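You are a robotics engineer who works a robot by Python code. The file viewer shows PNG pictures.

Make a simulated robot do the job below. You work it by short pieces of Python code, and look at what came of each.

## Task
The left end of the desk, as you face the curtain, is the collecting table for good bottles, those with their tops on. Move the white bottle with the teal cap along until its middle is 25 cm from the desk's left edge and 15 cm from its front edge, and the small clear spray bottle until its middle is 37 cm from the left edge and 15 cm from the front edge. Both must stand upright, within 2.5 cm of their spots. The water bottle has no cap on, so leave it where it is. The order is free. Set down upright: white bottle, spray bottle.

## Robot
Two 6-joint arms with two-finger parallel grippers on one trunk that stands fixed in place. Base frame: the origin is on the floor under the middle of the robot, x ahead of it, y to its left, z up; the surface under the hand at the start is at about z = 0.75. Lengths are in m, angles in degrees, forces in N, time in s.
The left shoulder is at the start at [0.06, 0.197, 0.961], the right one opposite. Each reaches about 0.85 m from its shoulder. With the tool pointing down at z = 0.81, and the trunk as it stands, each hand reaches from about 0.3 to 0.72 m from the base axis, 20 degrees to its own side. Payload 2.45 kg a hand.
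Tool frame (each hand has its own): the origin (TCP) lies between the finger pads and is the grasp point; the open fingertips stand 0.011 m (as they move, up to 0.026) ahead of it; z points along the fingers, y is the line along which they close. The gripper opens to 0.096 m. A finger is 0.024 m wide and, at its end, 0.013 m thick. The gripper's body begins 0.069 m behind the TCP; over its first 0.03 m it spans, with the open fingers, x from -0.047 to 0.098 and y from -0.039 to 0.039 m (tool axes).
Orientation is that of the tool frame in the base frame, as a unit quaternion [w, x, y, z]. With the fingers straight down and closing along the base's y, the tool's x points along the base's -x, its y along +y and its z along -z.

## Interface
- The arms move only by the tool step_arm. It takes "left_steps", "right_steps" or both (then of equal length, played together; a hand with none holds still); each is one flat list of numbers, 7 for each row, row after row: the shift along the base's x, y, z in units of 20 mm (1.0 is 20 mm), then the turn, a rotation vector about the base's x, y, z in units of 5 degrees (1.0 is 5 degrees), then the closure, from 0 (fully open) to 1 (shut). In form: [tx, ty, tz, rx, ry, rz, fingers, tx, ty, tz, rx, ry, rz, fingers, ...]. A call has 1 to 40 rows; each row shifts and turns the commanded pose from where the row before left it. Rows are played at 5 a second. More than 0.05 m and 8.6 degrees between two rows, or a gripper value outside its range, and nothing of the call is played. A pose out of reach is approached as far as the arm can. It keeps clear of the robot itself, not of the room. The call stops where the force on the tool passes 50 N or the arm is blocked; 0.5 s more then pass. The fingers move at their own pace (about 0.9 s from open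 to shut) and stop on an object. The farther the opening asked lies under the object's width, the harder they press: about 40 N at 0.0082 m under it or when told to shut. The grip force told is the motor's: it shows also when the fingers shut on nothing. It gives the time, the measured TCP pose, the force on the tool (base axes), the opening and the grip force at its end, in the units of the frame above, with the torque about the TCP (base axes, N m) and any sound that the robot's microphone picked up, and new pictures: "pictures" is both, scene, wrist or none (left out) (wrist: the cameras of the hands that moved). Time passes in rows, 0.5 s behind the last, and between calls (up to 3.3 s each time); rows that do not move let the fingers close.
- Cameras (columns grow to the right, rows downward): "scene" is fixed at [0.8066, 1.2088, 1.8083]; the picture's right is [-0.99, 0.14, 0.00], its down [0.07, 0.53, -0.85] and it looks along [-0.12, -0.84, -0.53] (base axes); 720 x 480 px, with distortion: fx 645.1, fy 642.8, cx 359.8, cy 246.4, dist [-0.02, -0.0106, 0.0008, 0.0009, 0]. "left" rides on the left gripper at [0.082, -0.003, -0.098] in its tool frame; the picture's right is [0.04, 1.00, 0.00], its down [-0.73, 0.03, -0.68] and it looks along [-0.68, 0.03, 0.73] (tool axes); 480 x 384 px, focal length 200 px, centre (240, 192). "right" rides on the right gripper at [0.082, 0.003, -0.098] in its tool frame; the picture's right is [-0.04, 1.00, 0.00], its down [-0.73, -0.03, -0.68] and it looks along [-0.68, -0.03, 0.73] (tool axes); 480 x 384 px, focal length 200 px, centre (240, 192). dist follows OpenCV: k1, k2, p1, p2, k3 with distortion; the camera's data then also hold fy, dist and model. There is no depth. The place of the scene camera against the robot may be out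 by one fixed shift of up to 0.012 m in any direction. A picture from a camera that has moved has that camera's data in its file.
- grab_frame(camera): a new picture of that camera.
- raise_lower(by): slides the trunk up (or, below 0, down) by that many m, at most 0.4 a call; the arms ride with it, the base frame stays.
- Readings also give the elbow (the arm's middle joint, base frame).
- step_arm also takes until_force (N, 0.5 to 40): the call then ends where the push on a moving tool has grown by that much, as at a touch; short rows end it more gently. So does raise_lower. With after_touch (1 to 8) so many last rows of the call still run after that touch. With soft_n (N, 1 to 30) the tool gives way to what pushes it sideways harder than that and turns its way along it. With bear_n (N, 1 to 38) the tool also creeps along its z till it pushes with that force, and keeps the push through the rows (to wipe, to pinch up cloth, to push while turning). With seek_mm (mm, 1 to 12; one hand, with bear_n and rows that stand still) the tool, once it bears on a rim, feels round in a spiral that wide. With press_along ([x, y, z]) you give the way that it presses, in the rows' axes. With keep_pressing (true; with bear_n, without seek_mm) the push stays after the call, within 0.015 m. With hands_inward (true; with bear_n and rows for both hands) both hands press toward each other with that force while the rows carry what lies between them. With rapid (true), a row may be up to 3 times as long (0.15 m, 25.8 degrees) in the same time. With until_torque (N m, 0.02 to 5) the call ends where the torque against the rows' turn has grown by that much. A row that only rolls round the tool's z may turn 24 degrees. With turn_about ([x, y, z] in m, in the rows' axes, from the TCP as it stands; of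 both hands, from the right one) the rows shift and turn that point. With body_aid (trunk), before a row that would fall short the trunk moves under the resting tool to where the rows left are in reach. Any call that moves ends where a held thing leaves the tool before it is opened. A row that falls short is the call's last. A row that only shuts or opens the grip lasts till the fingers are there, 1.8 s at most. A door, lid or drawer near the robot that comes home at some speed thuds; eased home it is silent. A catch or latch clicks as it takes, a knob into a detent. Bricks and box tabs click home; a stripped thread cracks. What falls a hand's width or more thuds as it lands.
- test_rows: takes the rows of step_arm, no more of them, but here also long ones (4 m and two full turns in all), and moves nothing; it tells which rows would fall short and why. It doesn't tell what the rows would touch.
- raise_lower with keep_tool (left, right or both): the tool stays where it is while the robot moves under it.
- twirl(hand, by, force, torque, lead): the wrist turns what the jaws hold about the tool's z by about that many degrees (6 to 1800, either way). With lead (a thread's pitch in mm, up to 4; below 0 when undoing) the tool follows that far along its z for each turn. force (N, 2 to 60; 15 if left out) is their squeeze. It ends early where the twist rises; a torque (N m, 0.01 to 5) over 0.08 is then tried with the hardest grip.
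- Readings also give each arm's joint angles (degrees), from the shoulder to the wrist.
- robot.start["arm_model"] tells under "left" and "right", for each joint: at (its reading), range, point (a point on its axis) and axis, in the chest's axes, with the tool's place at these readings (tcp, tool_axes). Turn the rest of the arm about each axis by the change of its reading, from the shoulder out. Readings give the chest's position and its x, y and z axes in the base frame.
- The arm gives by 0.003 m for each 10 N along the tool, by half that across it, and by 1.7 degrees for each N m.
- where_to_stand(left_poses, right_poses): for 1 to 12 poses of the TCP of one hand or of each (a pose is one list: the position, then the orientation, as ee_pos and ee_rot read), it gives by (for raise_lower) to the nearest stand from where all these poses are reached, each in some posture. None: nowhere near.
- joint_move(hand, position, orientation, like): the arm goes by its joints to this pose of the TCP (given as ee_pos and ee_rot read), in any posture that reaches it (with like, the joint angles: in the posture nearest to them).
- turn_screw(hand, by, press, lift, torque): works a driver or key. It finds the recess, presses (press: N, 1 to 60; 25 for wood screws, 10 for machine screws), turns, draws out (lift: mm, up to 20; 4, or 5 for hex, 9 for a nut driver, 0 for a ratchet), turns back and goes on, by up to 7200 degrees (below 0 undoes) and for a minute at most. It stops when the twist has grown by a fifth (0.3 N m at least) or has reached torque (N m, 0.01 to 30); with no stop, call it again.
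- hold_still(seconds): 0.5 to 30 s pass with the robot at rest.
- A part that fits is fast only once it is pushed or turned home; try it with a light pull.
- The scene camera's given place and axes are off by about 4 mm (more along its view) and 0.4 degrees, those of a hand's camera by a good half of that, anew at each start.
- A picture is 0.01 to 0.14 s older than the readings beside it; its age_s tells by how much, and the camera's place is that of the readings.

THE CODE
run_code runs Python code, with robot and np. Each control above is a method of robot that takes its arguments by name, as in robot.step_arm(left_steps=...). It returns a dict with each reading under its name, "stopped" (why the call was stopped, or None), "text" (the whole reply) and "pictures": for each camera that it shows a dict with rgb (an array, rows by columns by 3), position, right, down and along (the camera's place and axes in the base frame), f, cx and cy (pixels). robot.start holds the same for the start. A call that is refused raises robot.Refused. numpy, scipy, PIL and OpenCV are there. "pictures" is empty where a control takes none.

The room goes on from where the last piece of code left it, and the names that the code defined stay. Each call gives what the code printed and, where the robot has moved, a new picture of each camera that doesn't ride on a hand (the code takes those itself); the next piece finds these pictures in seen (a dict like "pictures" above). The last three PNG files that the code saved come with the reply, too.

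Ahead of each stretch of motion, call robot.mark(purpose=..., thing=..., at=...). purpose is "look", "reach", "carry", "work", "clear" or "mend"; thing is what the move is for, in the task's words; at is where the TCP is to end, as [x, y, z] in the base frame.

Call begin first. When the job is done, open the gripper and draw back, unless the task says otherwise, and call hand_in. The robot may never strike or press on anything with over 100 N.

Request:
begin()

```text
The code runs in /workdir/runs/start0.
time_s: 0.0
left_ee_pos: [0.4377, -0.0296, 1.0631]
left_ee_rot: [0.0, -0.001, 1.0, 0.0]
left_ft_force: [-0.5, -0.3, -0.2]
left_wrist_torque: [0.0, 0.03, 0.01]
left_width: 0.0958
left_gripper_force: 0.1
left_joint angles: [-40.8, 33.0, 0.0, 70.8, -15.0, 89.4, 42.8]
left_elbow: [0.2209, 0.157, 1.2521]
right_ee_pos: [0.3659, -0.3767, 1.0634]
right_ee_rot: [-0.002, 0.001, 1.0, 0.0]
right_ft_force: [0.1, -0.3, -0.3]
right_wrist_torque: [-0.04, -0.02, 0.0]
right_width: 0.096
right_gripper_force: 0.1
right_joint angles: [10.5, -1.8, 0.0, 92.6, -19.8, 85.6, -9.6]
right_elbow: [0.0886, -0.316, 1.2749]
trunk travel left (down, up): [-0.436, 0.154]
chest position: [0.0002, -0.0004, 0.9599]
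chest axes: [[1.0, 0.0002, -0.0005], [-0.0002, 1.0, 0.0], [0.0005, 0.0, 1.0]]
at 0 s; pictures: scene
```

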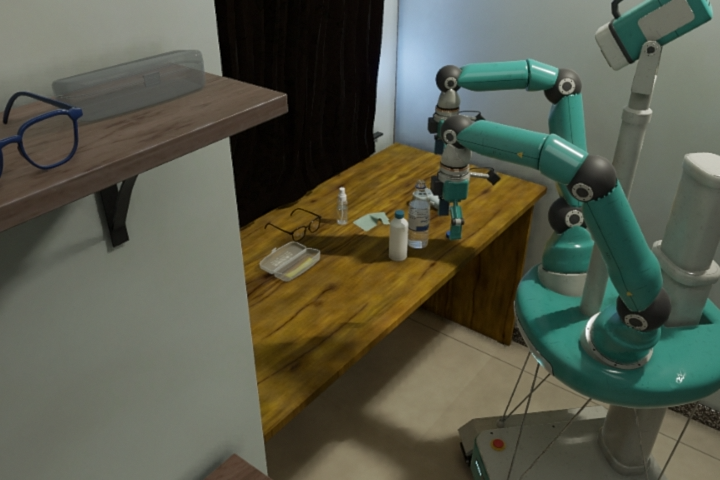

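```python
import numpy as np, cv2
from PIL import Image
print(robot.start.keys())
print(robot.start['text'])
print(robot.start['arm_model'])
P={}
for c in ['scene','left','right']:
    r=robot.grab_frame(camera=c)
    p=r['pictures'][c]; P[c]=p
    print(c,{k:v for k,v in p.items() if k!='rgb'})
    im=Image.fromarray(p['rgb']); im=im.resize((im.width*2,im.height*2),Image.LANCZOS); im.save(f'{c}0.png')
```

```text
dict_keys(['stopped', 'text', 'time_s', 'left_ee_pos', 'left_ee_rot', 'left_ft_force', 'left_wrist_torque', 'left_width', 'left_gripper_force', 'left_joint angles', 'left_elbow', 'right_ee_pos', 'right_ee_rot', 'right_ft_force', 'right_wrist_torque', 'right_width', 'right_gripper_force', 'right_joint angles', 'right_elbow', 'trunk travel left (down, up)', 'chest position', 'chest axes', 'pictures', 'arm_model'])
time_s: 0.0
left_ee_pos: [0.4377, -0.0296, 1.0631]
left_ee_rot: [0.0, -0.001, 1.0, 0.0]
left_ft_force: [-0.5, -0.3, -0.2]
left_wrist_torque: [0.0, 0.03, 0.01]
left_width: 0.0958
left_gripper_force: 0.1
left_joint angles: [-40.8, 33.0, 0.0, 70.8, -15.0, 89.4, 42.8]
left_elbow: [0.2209, 0.157, 1.2521]
right_ee_pos: [0.3659, -0.3767, 1.0634]
right_ee_rot: [-0.002, 0.001, 1.0, 0.0]
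right_ft_force: [0.1, -0.3, -0.3]
right_wrist_torque: [-0.04, -0.02, 0.0]
right_width: 0.096
right_gripper_force: 0.1
right_joint angles: [10.5, -1.8, 0.0, 92.6, -19.8, 85.6, -9.6]
right_elbow: [0.0886, -0.316, 1.2749]
trunk travel left (down, up): [-0.436, 0.154]
chest position: [0.0002, -0.0004, 0.9599]
chest axes: [[1.0, 0.0002, -0.0005], [-0.0002, 1.0, 0.0], [0.0005, 0.0, 1.0]]
{'left': {'at': [-40.79, 33.05, 0.0, 70.79, -15.04, 89.42, 42.8], 'range': [[-129.0, 129.0], [-84.0, 118.0], [0.0, 0.0], [2.0, 147.0], [-164.0, 164.0], [-115.0, 115.0], [-172.0, 172.0]], 'point': [[0.0596, 0.143, -0.147], [0.0596, 0.1972, 0.0015], [0.101, 0.1925, 0.0929], [0.2202, 0.1565, 0.2946], [0.2937, 0.1012, 0.3282], [0.4362, -0.0302, 0.3269], [0.4364, -0.0304, 0.2569]], 'axis': [[-0.0004, 0.3429, 0.9394], [0.6535, 0.7112, -0.2593], [0.0, 0.0, 0.0], [0.6535, 0.7112, -0.2593], [-0.7351, 0.6779, 0.0068], [0.678, 0.7351, 0.0002], [-0.0026, 0.0021, 1.0]], 'slides': [False, False, False, False, False, False, False], 'tcp': [0.4368, -0.0307, 0.1053], 'tool_axes': [[-1.0, -0.002, -0.0026], [-0.002, 1.0, -0.0021], [0.0026, -0.0021, -1.0]]}, 'right': {'at': [10.5, -1.8, 0.0, 92.63, -19.76, 85.63, -9.6], 'range': [[-129.0, 129.0], [-84.0, 118.0], [0.0, 0.0], [2.0, 147.0], [-164.0, 164.0], [-115.0, 115.0], [-172.0, 172.0]], 'point': [[0.0596, -0.1429, -0.147], [0.0596, -0.1972, 0.0015], [0.0564, -0.231, 0.096], [0.084, -0.3166, 0.3154], [0.1742, -0.344, 0.3418], [0.3649, -0.3762, 0.3271], [0.3649, -0.3762, 0.2571]], 'axis': [[0.0004, 0.3429, -0.9394], [0.182, 0.9237, 0.3372], [0.0, 0.0, 0.0], [0.182, 0.9237, 0.3372], [0.9832, -0.1661, -0.0756], [0.1666, 0.986, 0.0001], [0.0005, 0.0001, -1.0]], 'slides': [False, False, False, False, False, False, False], 'tcp': [0.365, -0.3762, 0.1055], 'tool_axes':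 [[-1.0, -0.0002, -0.0005], [-0.0002, 1.0, 0.0], [0.0005, 0.0001, -1.0]]}}
scene {'position': array([0.8066, 1.2088, 1.8083]), 'right': array([-0.9907,  0.1362,  0.    ]), 'down': array([ 0.0722,  0.5252, -0.8479]), 'along': array([-0.1155, -0.84  , -0.5301]), 'f': 645.1, 'cx': 359.8, 'cy': 246.4, 'fy': 642.8, 'dist': array([-0.02  , -0.0106,  0.0008,  0.0009,  0.    ]), 'model': 'radial', 'age_s': 0.088}
left {'position': array([ 0.3555, -0.0352,  1.1604]), 'right': array([-0.0408,  0.9992, -0.0032]), 'down': array([0.732 , 0.0321, 0.6806]), 'along': array([ 0.6801,  0.0255, -0.7327]), 'f': 200.3, 'cx': 240.0, 'cy': 192.0, 'age_s': 0.04}
right {'position': array([ 0.2849, -0.3728,  1.1627]), 'right': array([3.960e-02, 9.992e-01, 8.000e-04]), 'down': array([ 0.7337, -0.0296,  0.6789]), 'along': array([ 0.6783, -0.0263, -0.7343]), 'f': 200.3, 'cx': 240.0, 'cy': 192.0, 'age_s': 0.028}
at 0 s; pictures: scene0.png, left0.png, right0.png
```

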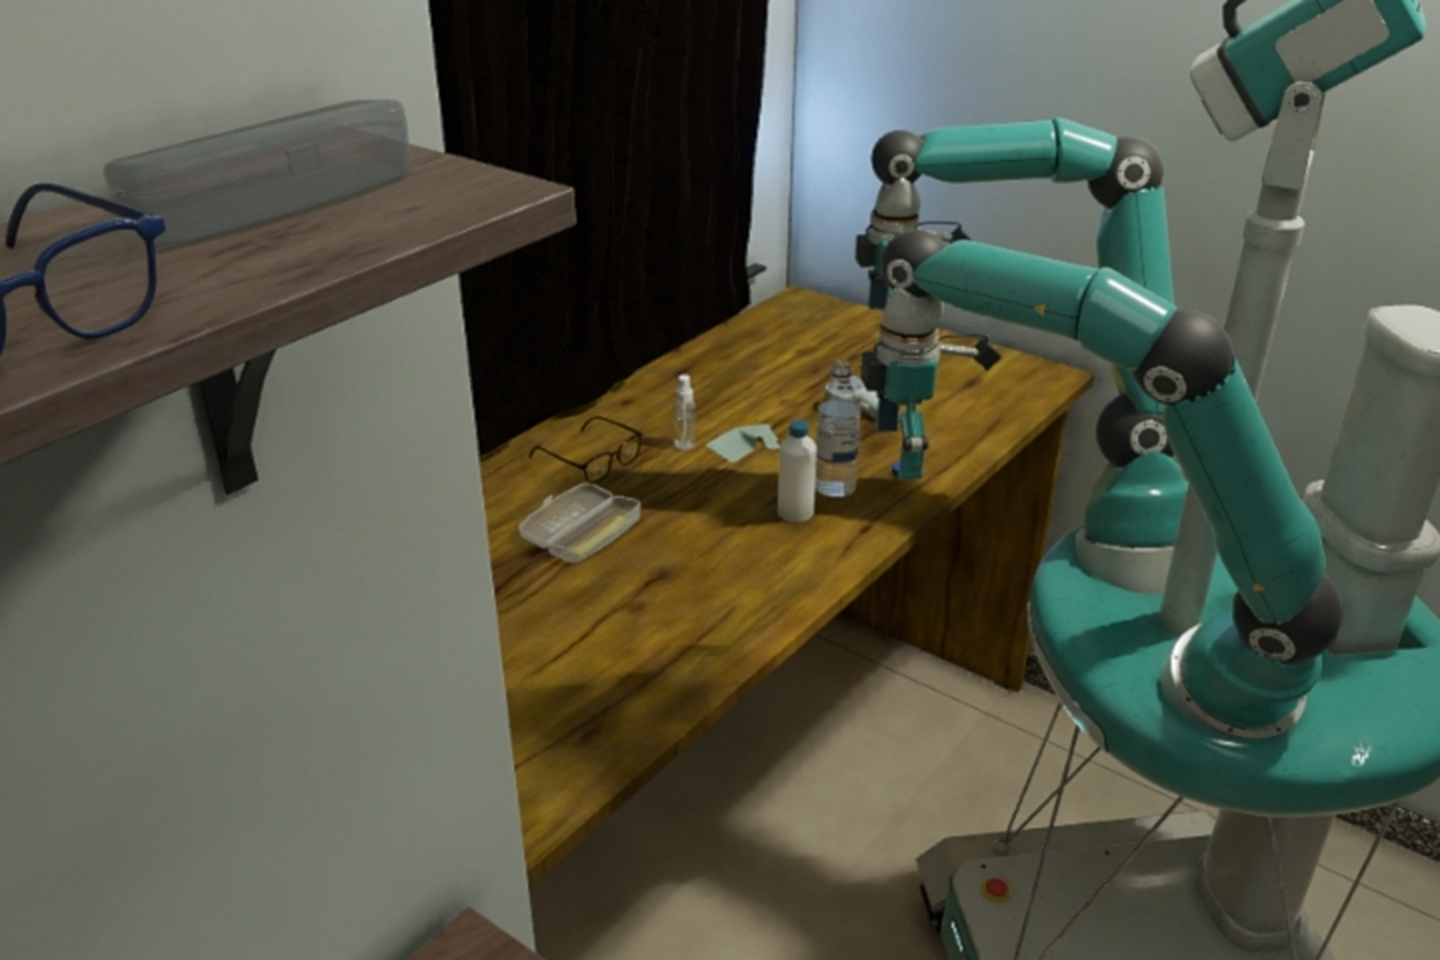

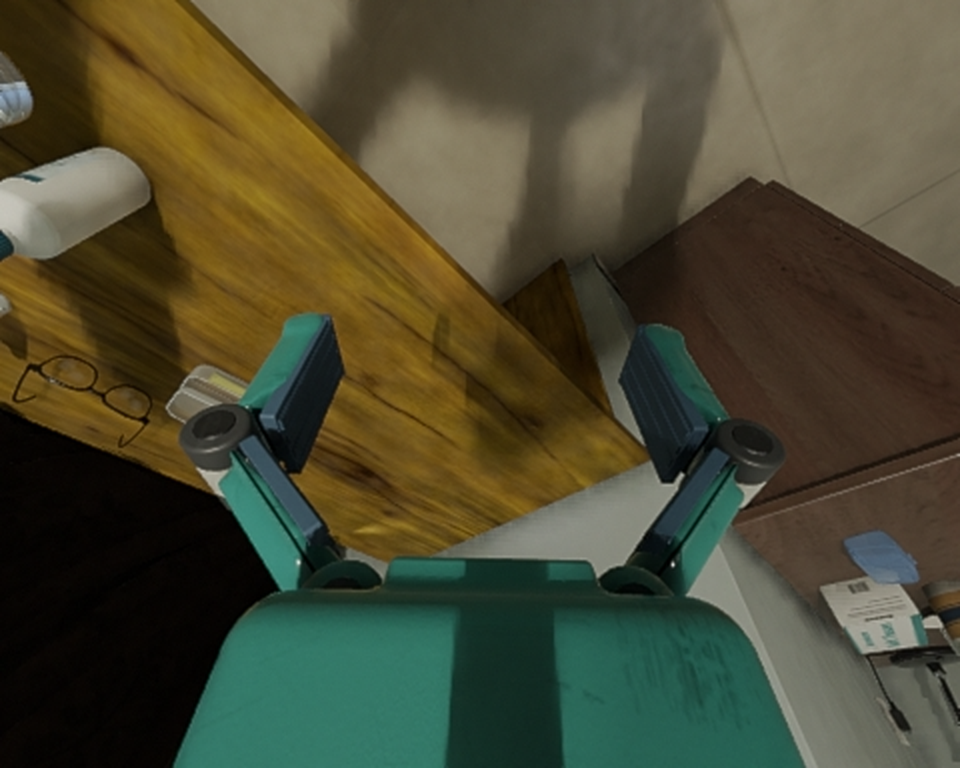

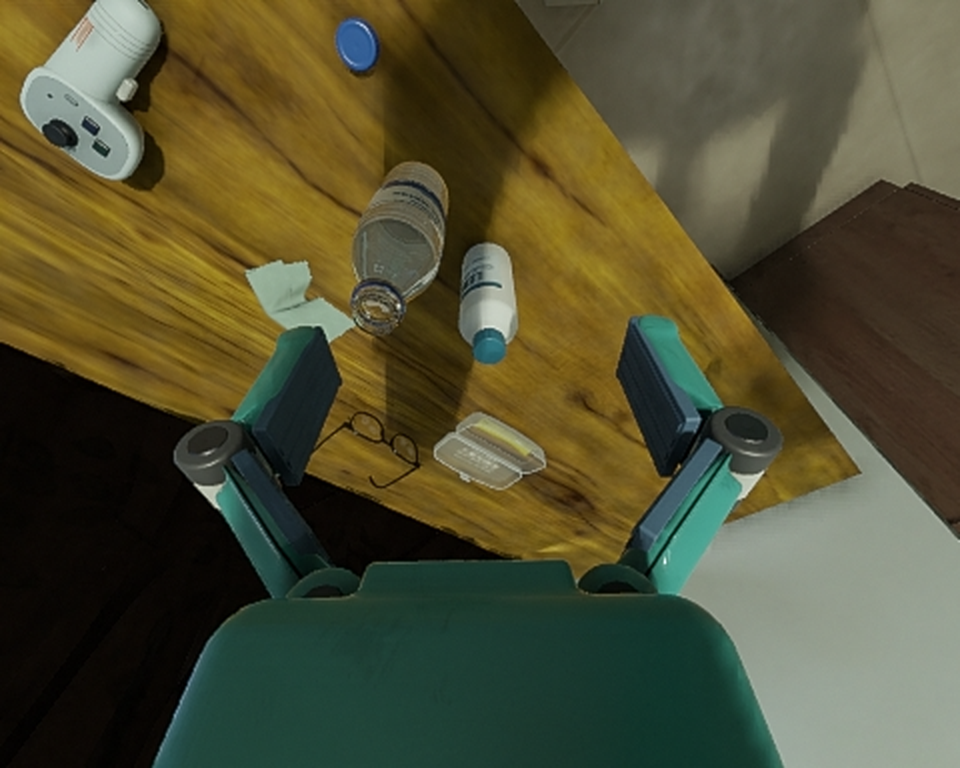

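```python
def ray(p,u,v):
    if 'dist' in p:
        K=np.array([[p['f'],0,p['cx']],[0,p['fy'],p['cy']],[0,0,1]])
        x,y=cv2.undistortPoints(np.array([[[u,v]]],float),K,np.array(p['dist'])).ravel()
    else:
        x=(u-p['cx'])/p['f']; y=(v-p['cy'])/p['f']
    d=x*np.array(p['right'])+y*np.array(p['down'])+np.array(p['along'])
    return np.array(p['position']),d/np.linalg.norm(d)
def onz(p,u,v,z):
    o,d=ray(p,u,v); return o+d*(z-o[2])/d[2]
def proj(p,X):
    X=np.atleast_2d(X)-np.array(p['position'])
    c=np.stack([X@np.array(p['right']),X@np.array(p['down']),X@np.array(p['along'])],1)
    if 'dist' in p:
        K=np.array([[p['f'],0,p['cx']],[0,p['fy'],p['cy']],[0,0,1]])
        return cv2.projectPoints(c,np.zeros(3),np.zeros(3),K,np.array(p['dist']))[0].reshape(-1,2)
    return np.stack([p['cx']+p['f']*c[:,0]/c[:,2],p['cy']+p['f']*c[:,1]/c[:,2]],1)
def tri(obs):
    A=np.zeros((3,3));b=np.zeros(3);R=[]
    for p,u,v in obs:
        o,d=ray(p,u,v);M=np.eye(3)-np.outer(d,d);A+=M;b+=M@o;R.append((o,M))
    X=np.linalg.solve(A,b)
    return X,[float(np.linalg.norm(M@(X-o))) for o,M in R]
from PIL import ImageDraw
def crop(p,box,s,name,pts=None,gain=1.0,step=10):
    rgb=p['rgb']
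    if gain!=1: rgb=np.clip(255*(rgb/255.)**(1/gain),0,255).astype(np.uint8)
    im=Image.fromarray(rgb).crop(box); im=im.resize((im.width*s,im.height*s),Image.BICUBIC)
    d=ImageDraw.Draw(im)
    for u in range(int(np.ceil(box[0]/step))*step,box[2],step):
        x=(u-box[0]+.5)*s; d.line([(x,0),(x,8)],fill=(255,0,0)); d.text((x+2,8),str(u),fill=(255,255,0))
    for v in range(int(np.ceil(box[1]/step))*step,box[3],step):
        y=(v-box[1]+.5)*s; d.line([(0,y),(8,y)],fill=(255,0,0)); d.text((10,y-5),str(v),fill=(255,255,0))
    if pts is not None:
        for u,v in pts:
            x=(u-box[0]+.5)*s;y=(v-box[1]+.5)*s; d.ellipse([x-1.5,y-1.5,x+1.5,y+1.5],fill=(255,0,0))
    im.save(name)
def avg(cam,n=6):
    ps=[robot.grab_frame(camera=cam)['pictures'][cam] for i in range(n)]
    p=dict(ps[-1]); p['rgb']=np.mean([q['rgb'] for q in ps],0).round().astype(np.uint8); return p
for c in P: P[c]=avg(c)
crop(P['scene'],(320,165,450,275),9,'a.png')
crop(P['right'],(160,70,290,200),8,'b.png')
crop(P['left'],(0,10,130,180),6,'c.png')
```

```text
at 0 s; pictures: a.png, b.png, c.png
```

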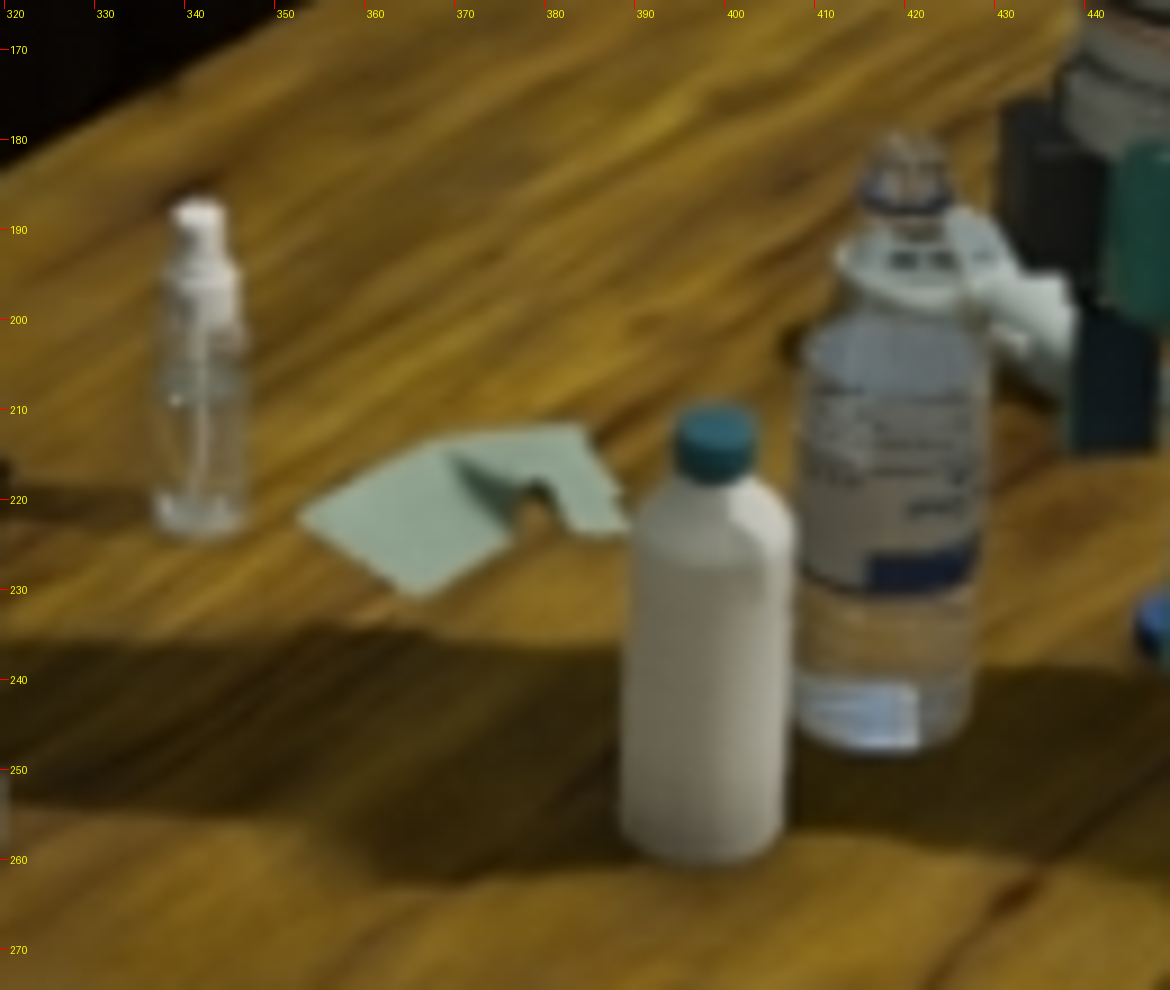

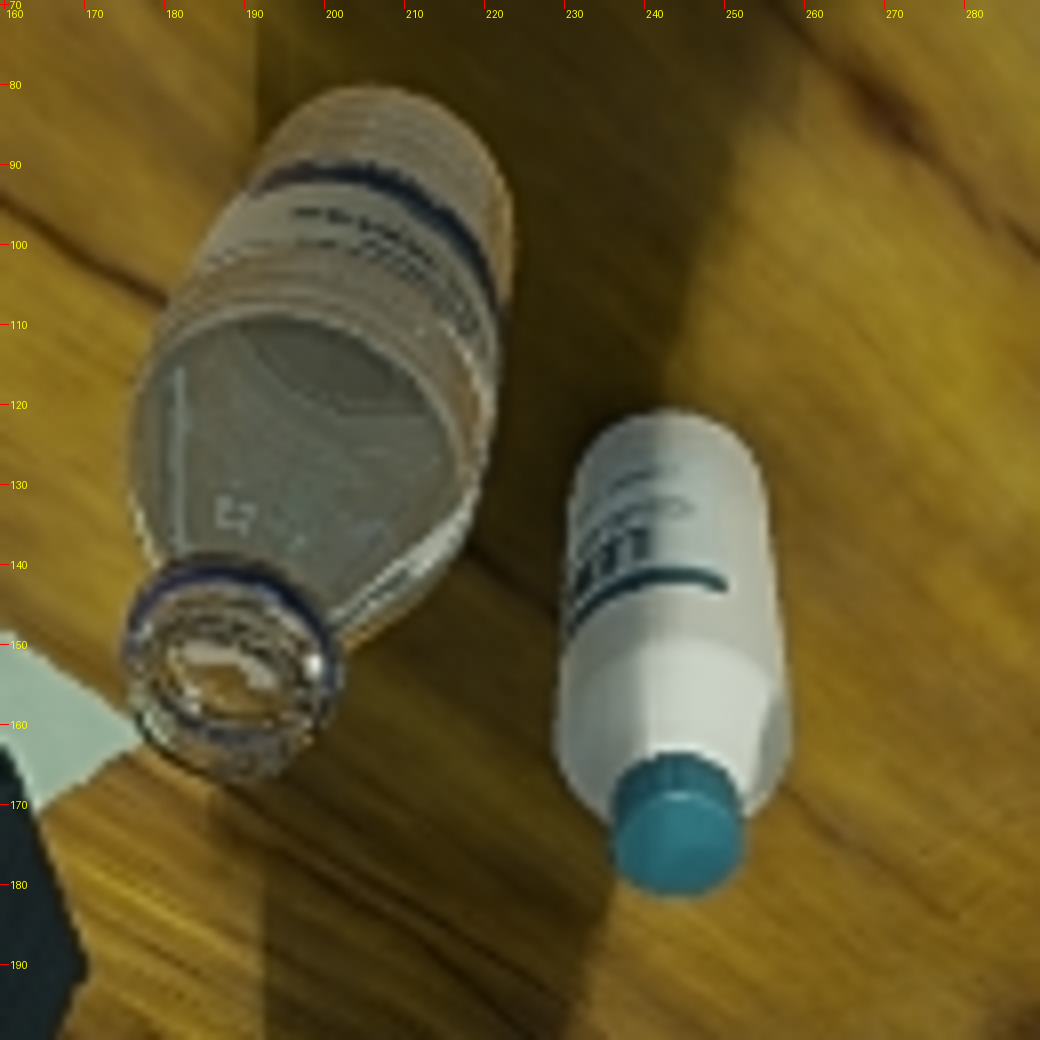

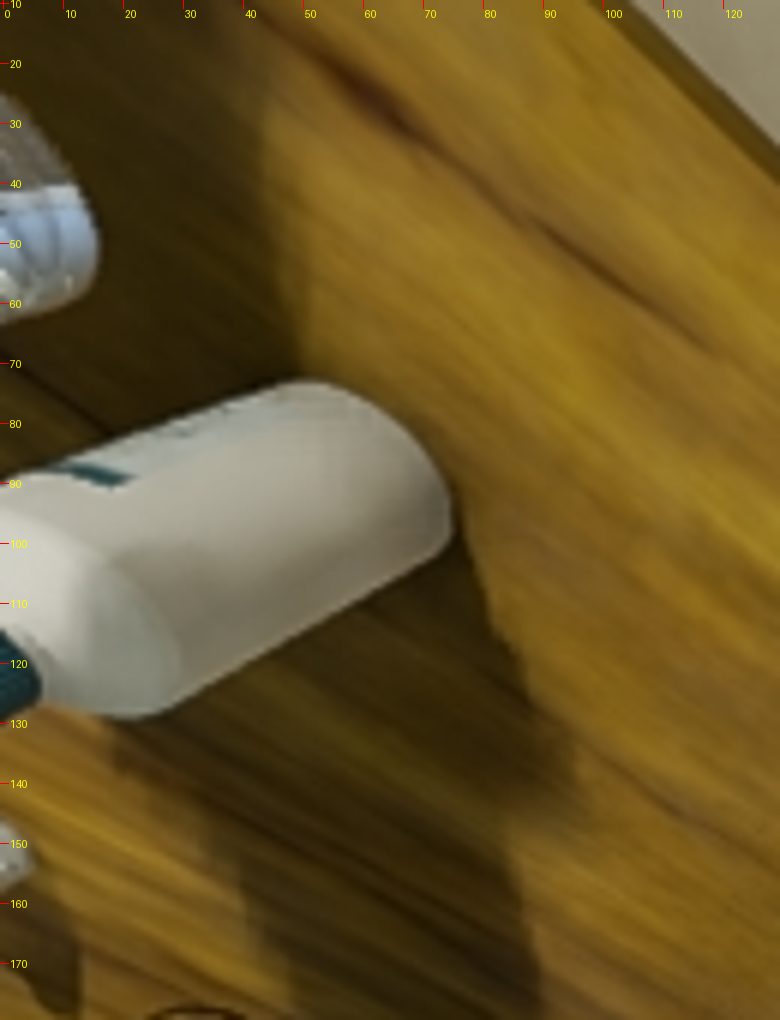

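```python
S,L,Rr=P['scene'],P['left'],P['right']
print('cap top',tri([(S,399.2,212.3),(Rr,244,175)]))
print('water top',tri([(S,420.3,182),(Rr,187.5,156)]))
print('cloth corner',tri([(S,365.7,231),(Rr,177.5,161.5)]))
for z in [0.74,0.75,0.76]:
    print(z,'white base',onz(S,397.5,255.5,z),onz(Rr,243,132,z),onz(L,55,89,z))
    print('spray base',onz(S,341.7,221.3,z))
crop(L,(200,120,360,300),6,'a.png',gain=1.5)
crop(Rr,(340,120,460,280),6,'b.png',gain=1.5)
crop(S,(230,130,560,450),3,'c.png',gain=1.3,step=20)
```

```text
cap top (array([ 0.47618833, -0.37360973,  0.9158988 ]), [0.0008394002614122959, 0.0008394002614121405])
water top (array([ 0.40286342, -0.43514859,  0.97586032]), [0.0009931992680641273, 0.0009931992680644111])
cloth corner (array([ 0.54804288, -0.53122494,  0.76582327]), [0.0006111206450600616, 0.0006111206450601366])
0.74 white base [ 0.46691838 -0.4162287   0.74      ] [ 0.491871   -0.37391248  0.74      ] [ 0.48841411 -0.39102666  0.74      ]
spray base [ 0.6120287  -0.64914272  0.74      ]
0.75 white base [ 0.47009803 -0.40101735  0.75      ] [ 0.4869746  -0.37388616  0.75      ] [ 0.4852525  -0.38256266  0.75      ]
spray base [ 0.61385002 -0.63175114  0.75      ]
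0.76 white base [ 0.47327768 -0.385806    0.76      ] [ 0.48207819 -0.37385984  0.76      ] [ 0.48209089 -0.37409866  0.76      ]
spray base [ 0.61567133 -0.61435956  0.76      ]
at 0 s; pictures: a.png, b.png, c.png
```

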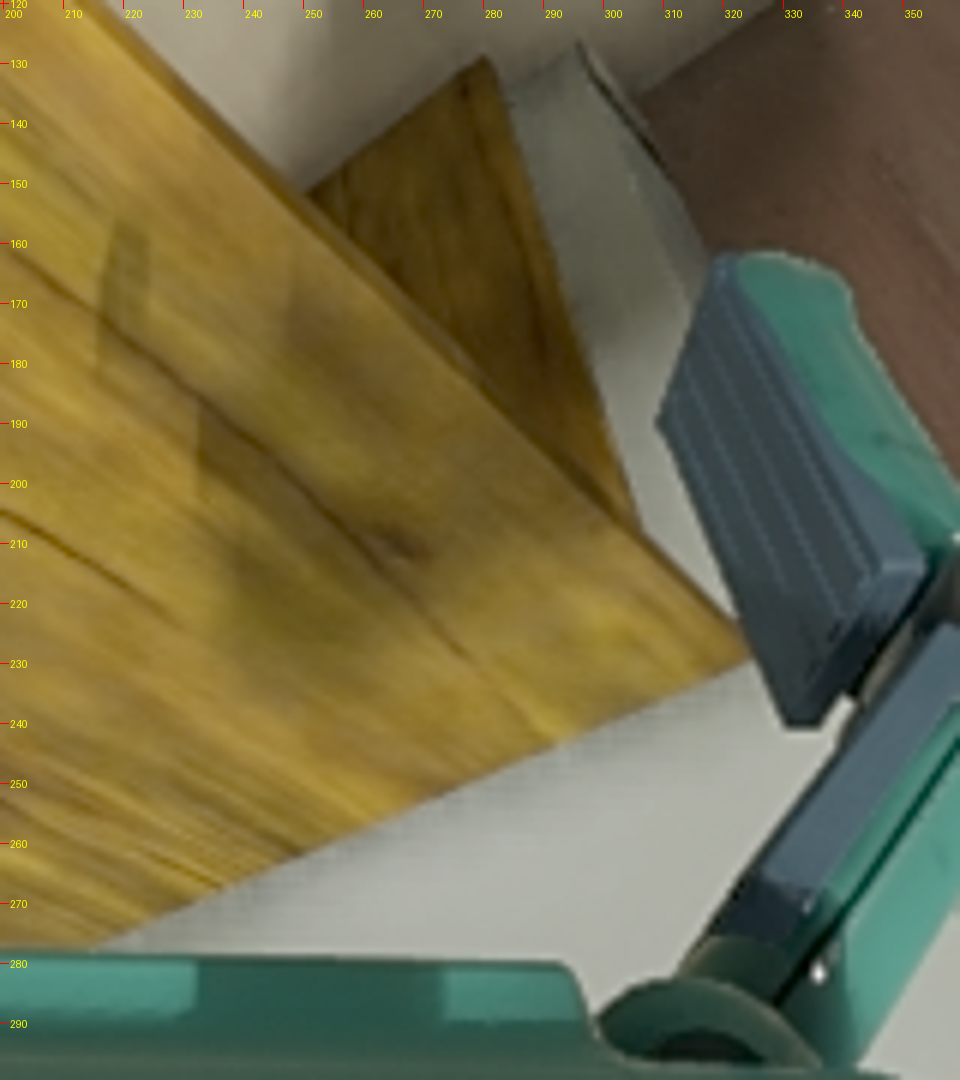

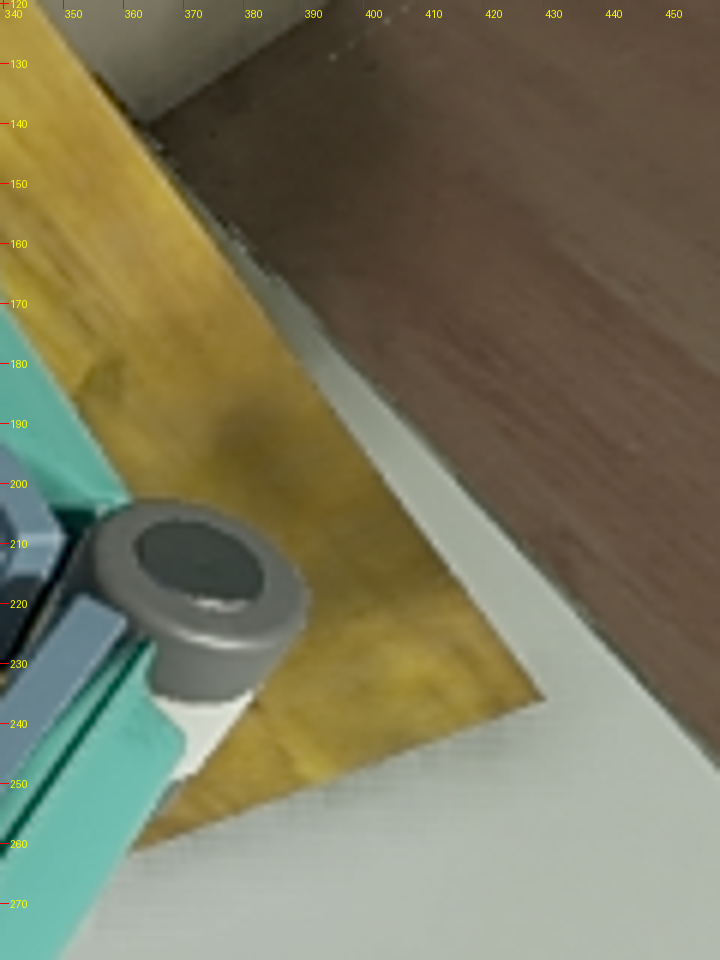

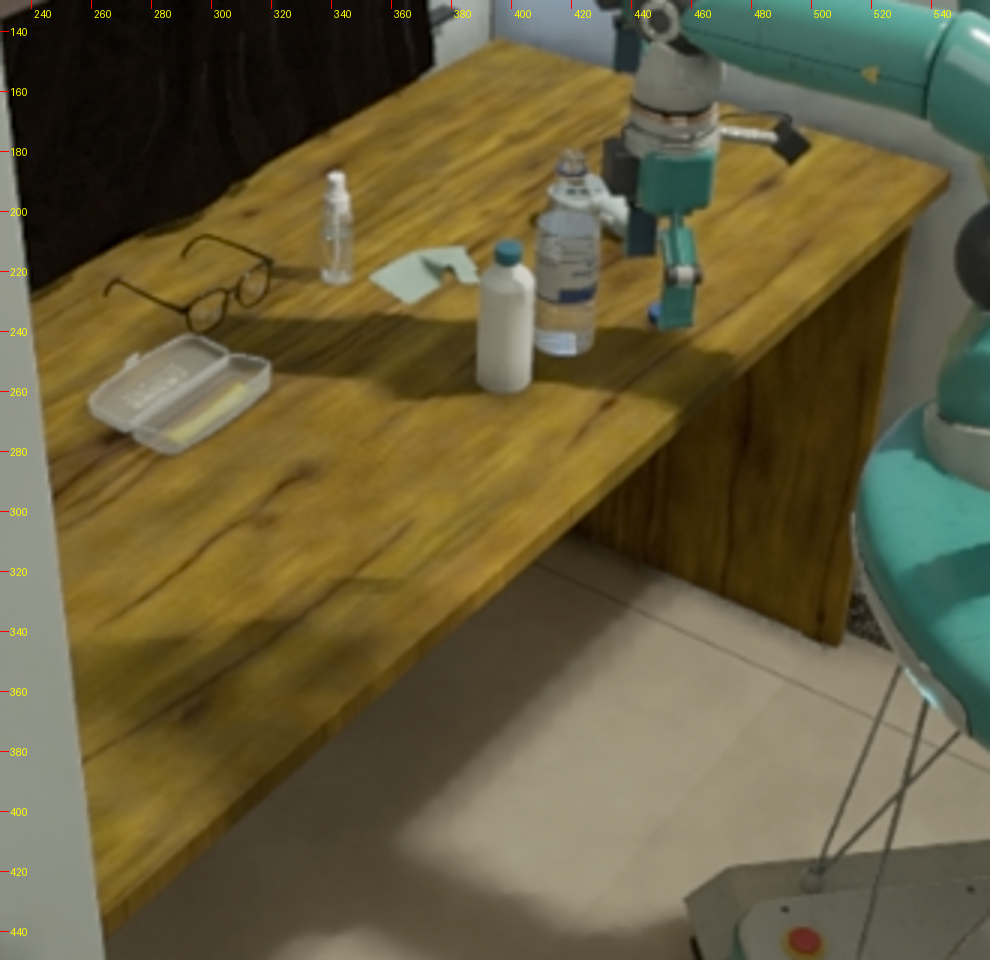

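```python
np.set_printoptions(precision=4,suppress=True)
def topdown(p,z,xr=(0.1,1.3),yr=(-1.0,0.4),res=0.002):
    xs=np.arange(xr[1],xr[0],-res); ys=np.arange(yr[1],yr[0],-res)
    X,Y=np.meshgrid(xs,ys,indexing='ij')
    W=np.stack([X.ravel(),Y.ravel(),np.full(X.size,z)],1)
    uv=proj(p,W).astype(np.float32)
    bad=((W-p['position'])@p['along'])<0.05
    uv[bad]=-10
    return cv2.remap(p['rgb'],uv[:,0].reshape(X.shape),uv[:,1].reshape(X.shape),cv2.INTER_CUBIC)
ims=[topdown(p,0.755) for p in (S,L,Rr)]
Image.fromarray(np.hstack(ims)).save('a.png')
for z in [0.74,0.75,0.76,0.77]:
    print(z)
    print(' corner R',onz(Rr,430,235.7,z),' L',onz(L,327.5,227.7,z))
    print(' left edge R',onz(Rr,361,261.5,z),' L',onz(L,214,277.3,z),onz(L,324,229.3,z))
    print(' knot',onz(L,266,210,z),onz(S,293,367,z))
```

```text
0.74
 corner R [0.9174 0.2879 0.74  ]  L [0.8994 0.2857 0.74  ]
 left edge R [1.0966 0.1083 0.74  ]  L [ 1.3029 -0.1212  0.74  ] [0.9088 0.2767 0.74  ]
 knot [0.8188 0.0637 0.74  ] [0.8078 0.0378 0.74  ]
0.75
 corner R [0.9024 0.2723 0.75  ]  L [0.8864 0.278  0.75  ]
 left edge R [1.0774 0.0969 0.75  ]  L [ 1.2804 -0.1192  0.75  ] [0.8957 0.2692 0.75  ]
 knot [0.8078 0.0614 0.75  ] [0.8078 0.0488 0.75  ]
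0.76
 corner R [0.8874 0.2566 0.76  ]  L [0.8735 0.2704 0.76  ]
 left edge R [1.0582 0.0855 0.76  ]  L [ 1.2579 -0.1171  0.76  ] [0.8825 0.2618 0.76  ]
 knot [0.7968 0.059  0.76  ] [0.8078 0.0598 0.76  ]
0.77
 corner R [0.8725 0.241  0.77  ]  L [0.8605 0.2628 0.77  ]
 left edge R [1.039  0.0741 0.77  ]  L [ 1.2353 -0.1151  0.77  ] [0.8693 0.2544 0.77  ]
 knot [0.7858 0.0566 0.77  ] [0.8078 0.0707 0.77  ]
at 0 s; pictures: none, as the robot has not moved
```

View /workdir/runs/start0/a.png

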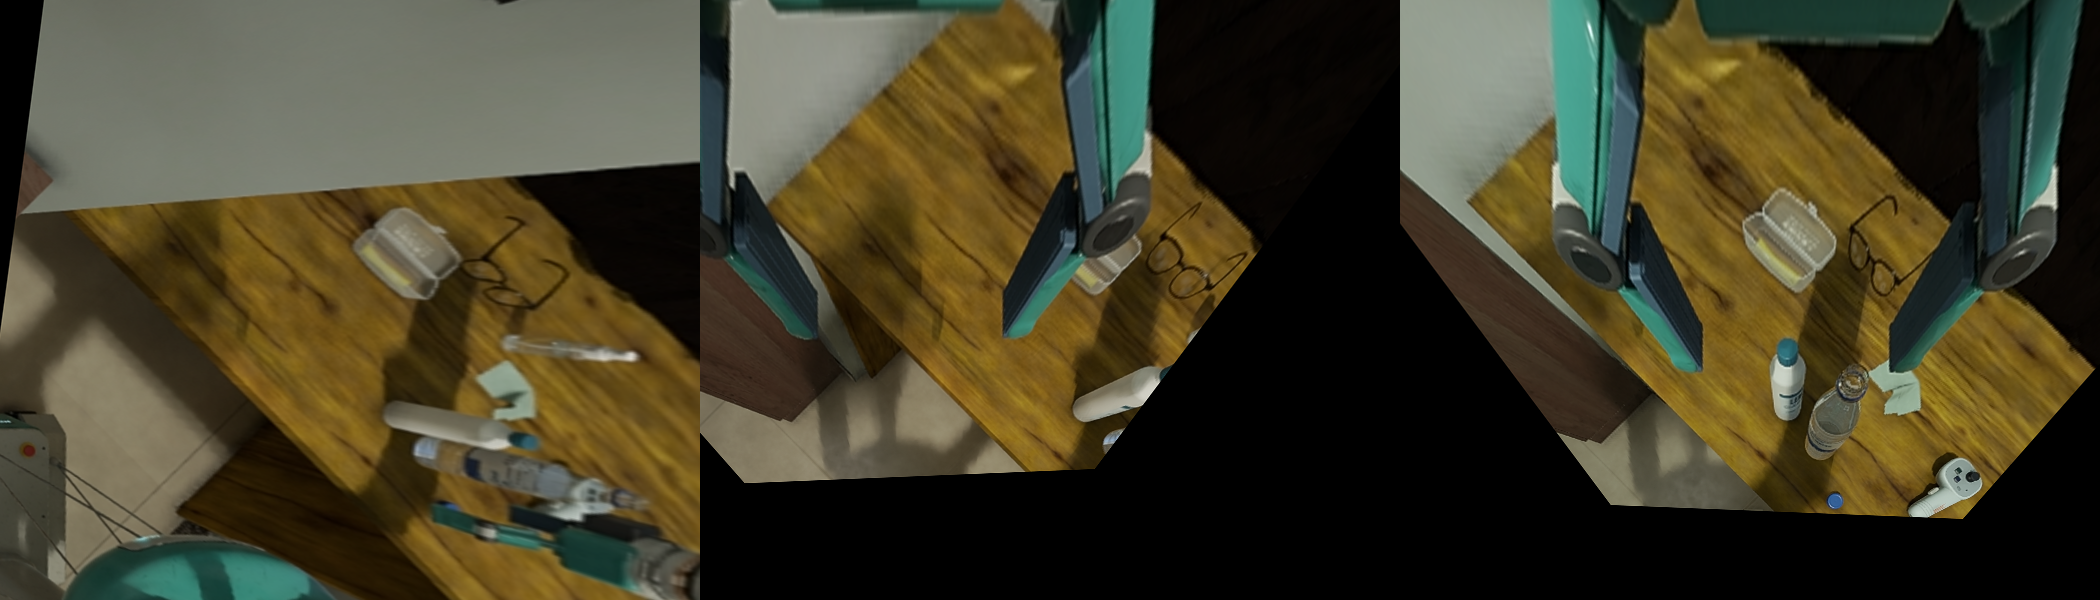

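```python
from scipy.optimize import least_squares
from scipy.spatial.transform import Rotation as Ro
XR=(0.1,1.3);YR=(-1.0,0.4);RES=0.002
def woodmask(im):
    h=cv2.cvtColor(im,cv2.COLOR_RGB2HSV)
    return ((h[...,0]>8)&(h[...,0]<30)&(h[...,1]>140)&(h[...,2]>25)).astype(np.uint8)
def t2w(r,c,z): return np.array([XR[1]-r*RES,YR[1]-c*RES,z])
C0=np.array([0.89,0.27]);ua=np.array([-0.69,-0.724]);ub=np.array([0.724,-0.69])
def matches(p,q,z=0.755,hw=20,sr=14,step=16,thr=0.8):
    A=topdown(p,z);B=topdown(q,z)
    mA=woodmask(A);mB=woodmask(B)
    def pre(I):
        g=np.log(cv2.cvtColor(I,cv2.COLOR_RGB2GRAY).astype(np.float32)+8)
        return cv2.GaussianBlur(g,(0,0),1.5)-cv2.GaussianBlur(g,(0,0),8)
    a=pre(A);b=pre(B);out=[]
    for r in range(hw+sr,A.shape[0]-hw-sr,step):
        for c in range(hw+sr,A.shape[1]-hw-sr,step):
            w=t2w(r,c,z)
            if (w[:2]-C0)@ub<0.06 or (w[:2]-C0)@ua<0.05: continue
            k=hw+6
            if mA[r-k:r+k+1,c-k:c+k+1].mean()<0.99 or mB[r-k:r+k+1,c-k:c+k+1].mean()<0.99: continue
            T=a[r-hw:r+hw+1,c-hw:c+hw+1];Sx=b[r-hw-sr:r+hw+sr+1,c-hw-sr:c+hw+sr+1]
            m=cv2.matchTemplate(Sx,T,cv2.TM_CCOEFF_NORMED)
            i,j=np.unravel_index(m.argmax(),m.shape)
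            if m[i,j]<thr or i<2 or j<2 or i>2*sr-2 or j>2*sr-2: continue
            g=np.array([m[i+1,j]-m[i-1,j],m[i,j+1]-m[i,j-1]])/2
            H=np.array([[m[i+1,j]+m[i-1,j]-2*m[i,j],(m[i+1,j+1]+m[i-1,j-1]-m[i+1,j-1]-m[i-1,j+1])/4],[0,m[i,j+1]+m[i,j-1]-2*m[i,j]]]);H[1,0]=H[0,1]
            ev=np.linalg.eigvalsh(-H)
            if ev[0]<0.006: continue
            d=-np.linalg.solve(H,g)
            if np.abs(d).max()>1.5: continue
            w2=t2w(r+i-sr+d[0],c+j-sr+d[1],z)
            out.append((proj(p,w)[0],proj(q,w2)[0],w,w2-w,m[i,j],ev[0]))
    return out
M={}
for a,b in [('left','right'),('scene','left'),('scene','right')]:
    M[a,b]=matches(P[a],P[b]); print(a,b,len(M[a,b]))
    for m in M[a,b][::3]: print('  ',m[2][:2],m[3][:2]*1000,round(float(m[4]),2),round(float(m[5]),3))
```

```text
left right 48
   [ 1.168 -0.148] [ 9.6677 -8.0423] 0.98 0.006
   [ 1.136 -0.212] [10.5518 -7.1982] 0.99 0.018
   [ 1.104 -0.18 ] [10.2099 -6.8523] 0.99 0.014
   [ 1.072 -0.148] [ 9.4333 -6.6749] 0.99 0.011
   [ 1.072 -0.244] [ 9.7933 -7.6602] 0.98 0.015
   [ 1.04  -0.212] [ 9.6189 -6.7783] 0.98 0.016
   [ 1.008 -0.148] [ 8.7463 -6.4345] 0.98 0.012
   [ 1.008 -0.244] [ 8.5212 -7.3592] 0.99 0.016
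   [ 0.976 -0.18 ] [ 8.0464 -6.7366] 0.99 0.013
   [ 0.944 -0.148] [ 8.2356 -6.3772] 0.99 0.012
   [ 0.944 -0.244] [ 8.0986 -6.8161] 0.98 0.012
   [ 0.912 -0.212] [ 7.8113 -6.5306] 0.99 0.01
   [ 0.848 -0.18 ] [ 7.0851 -6.428 ] 0.98 0.011
   [ 0.656 -0.468] [  1.9036 -10.6356] 0.95 0.022
   [ 0.624 -0.5  ] [  2.5277 -10.3297] 0.83 0.018
   [ 0.496 -0.244] [ 2.6656 -5.7688] 1.0 0.012
scene left 61
   [ 0.848 -0.052] [-0.7516 11.9219] 0.97 0.009
   [ 0.848 -0.148] [-1.36   12.3735] 0.98 0.009
   [0.816 0.044] [-1.0051  7.7728] 0.98 0.016
   [ 0.816 -0.052] [ 0.6727 12.2585] 0.97 0.008
   [ 0.816 -0.148] [-0.2874 13.2125] 0.99 0.007
   [0.784 0.012] [-0.3682  8.4456] 0.99 0.008
   [ 0.784 -0.084] [-1.9227  9.4608] 0.96 0.014
   [0.752 0.012] [0.1367 8.4391] 1.0 0.007
   [ 0.752 -0.084] [0.292  9.6558] 0.98 0.015
   [ 0.72 -0.02] [1.0328 9.1189] 0.99 0.008
   [ 0.72  -0.116] [ 2.2602 11.6637] 0.97 0.013
   [ 0.688 -0.084] [ 2.5786 10.9262] 0.98 0.014
   [ 0.656 -0.084] [ 2.6931 10.8743] 0.98 0.02
   [ 0.624 -0.116] [ 3.0761 11.1882] 0.98 0.031
   [ 0.624 -0.372] [ 5.0707 20.6106] 0.96 0.025
   [ 0.624 -0.468] [ 5.3821 24.1051] 0.97 0.016
   [ 0.592 -0.34 ] [ 4.0663 16.93  ] 0.96 0.018
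   [ 0.56  -0.212] [ 5.3034 13.7665] 0.99 0.022
   [ 0.56  -0.308] [ 5.6152 17.7364] 0.99 0.013
   [ 0.528 -0.276] [ 6.7973 16.0231] 0.99 0.014
   [ 0.464 -0.276] [ 7.9656 15.9415] 0.99 0.014
scene right 26
   [ 0.848 -0.18 ] [3.4075 6.1011] 0.89 0.007
   [ 0.752 -0.244] [6.7159 9.6388] 0.99 0.006
   [ 0.688 -0.276] [7.0217 9.8592] 0.99 0.011
   [ 0.624 -0.276] [6.6356 7.9765] 0.91 0.027
   [ 0.592 -0.276] [6.8657 7.7739] 0.91 0.025
   [ 0.528 -0.724] [ 9.8382 22.2497] 0.93 0.009
   [ 0.496 -0.724] [10.5478 22.3254] 0.95 0.009
   [ 0.496 -0.82 ] [10.7084 24.8122] 0.97 0.009
   [ 0.464 -0.788] [11.0456 23.8461] 0.94 0.013
at 0 s; pictures: none, as the robot has not moved
```

```python
def edgepts(p,a,b,n=20,hw=4,kind='sat'):
    rgb=p['rgb'].astype(np.float32)
    g=(rgb[...,0]-rgb[...,2]) if kind=='sat' else (rgb[...,2] if kind=='b' else rgb@np.array([.299,.587,.114],np.float32))
    a=np.array(a,float);b=np.array(b,float);t=(b-a)/np.linalg.norm(b-a);nn=np.array([-t[1],t[0]]);out=[]
    s=np.arange(-hw,hw+.01,0.1)
    for k in np.linspace(0,1,n):
        c=a+(b-a)*k
        pr=0
        for o in (-1,0,1):
            q=(c+o*t+s[:,None]*nn).astype(np.float32)
            pr=pr+cv2.remap(g,q[None,:,0].copy(),q[None,:,1].copy(),cv2.INTER_CUBIC)[0]
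        d=np.abs(np.gradient(pr)); d=np.convolve(d,np.ones(7)/7,'same')
        i=d.argmax(); w=np.clip(d-0.5*d[i],0,None)*(np.abs(s-s[i])<1.5)
        out.append(c+nn*(w@s)/w.sum())
    return np.array(out)
E={}
E['left','L']=edgepts(L,(218,275.5),(321,230.7),kind='b')
E['right','L']=edgepts(Rr,(365,260),(425,237.7),kind='b')
E['right','F']=np.vstack([edgepts(Rr,(260,2),(349,124),kind='g',hw=3),edgepts(Rr,(394,187),(427,232),n=8,kind='b',hw=3)])
E['left','F']=edgepts(L,(91,3),(245,150),kind='sat',hw=2.5)
E['scene','F']=edgepts(S,(268,431),(540,192),kind='g',hw=2.5)
crop(L,(60,0,360,290),4,'a1.png',pts=np.vstack([E['left','L'],E['left','F']]),gain=1.3,step=20)
crop(Rr,(240,0,460,290),4,'b1.png',pts=np.vstack([E['right','L'],E['right','F']]),gain=1.3,step=20)
crop(S,(240,130,560,450),4,'c1.png',pts=E['scene','F'],gain=1.3,step=20)
```

```text
at 0 s; pictures: a1.png, b1.png, c1.png
```

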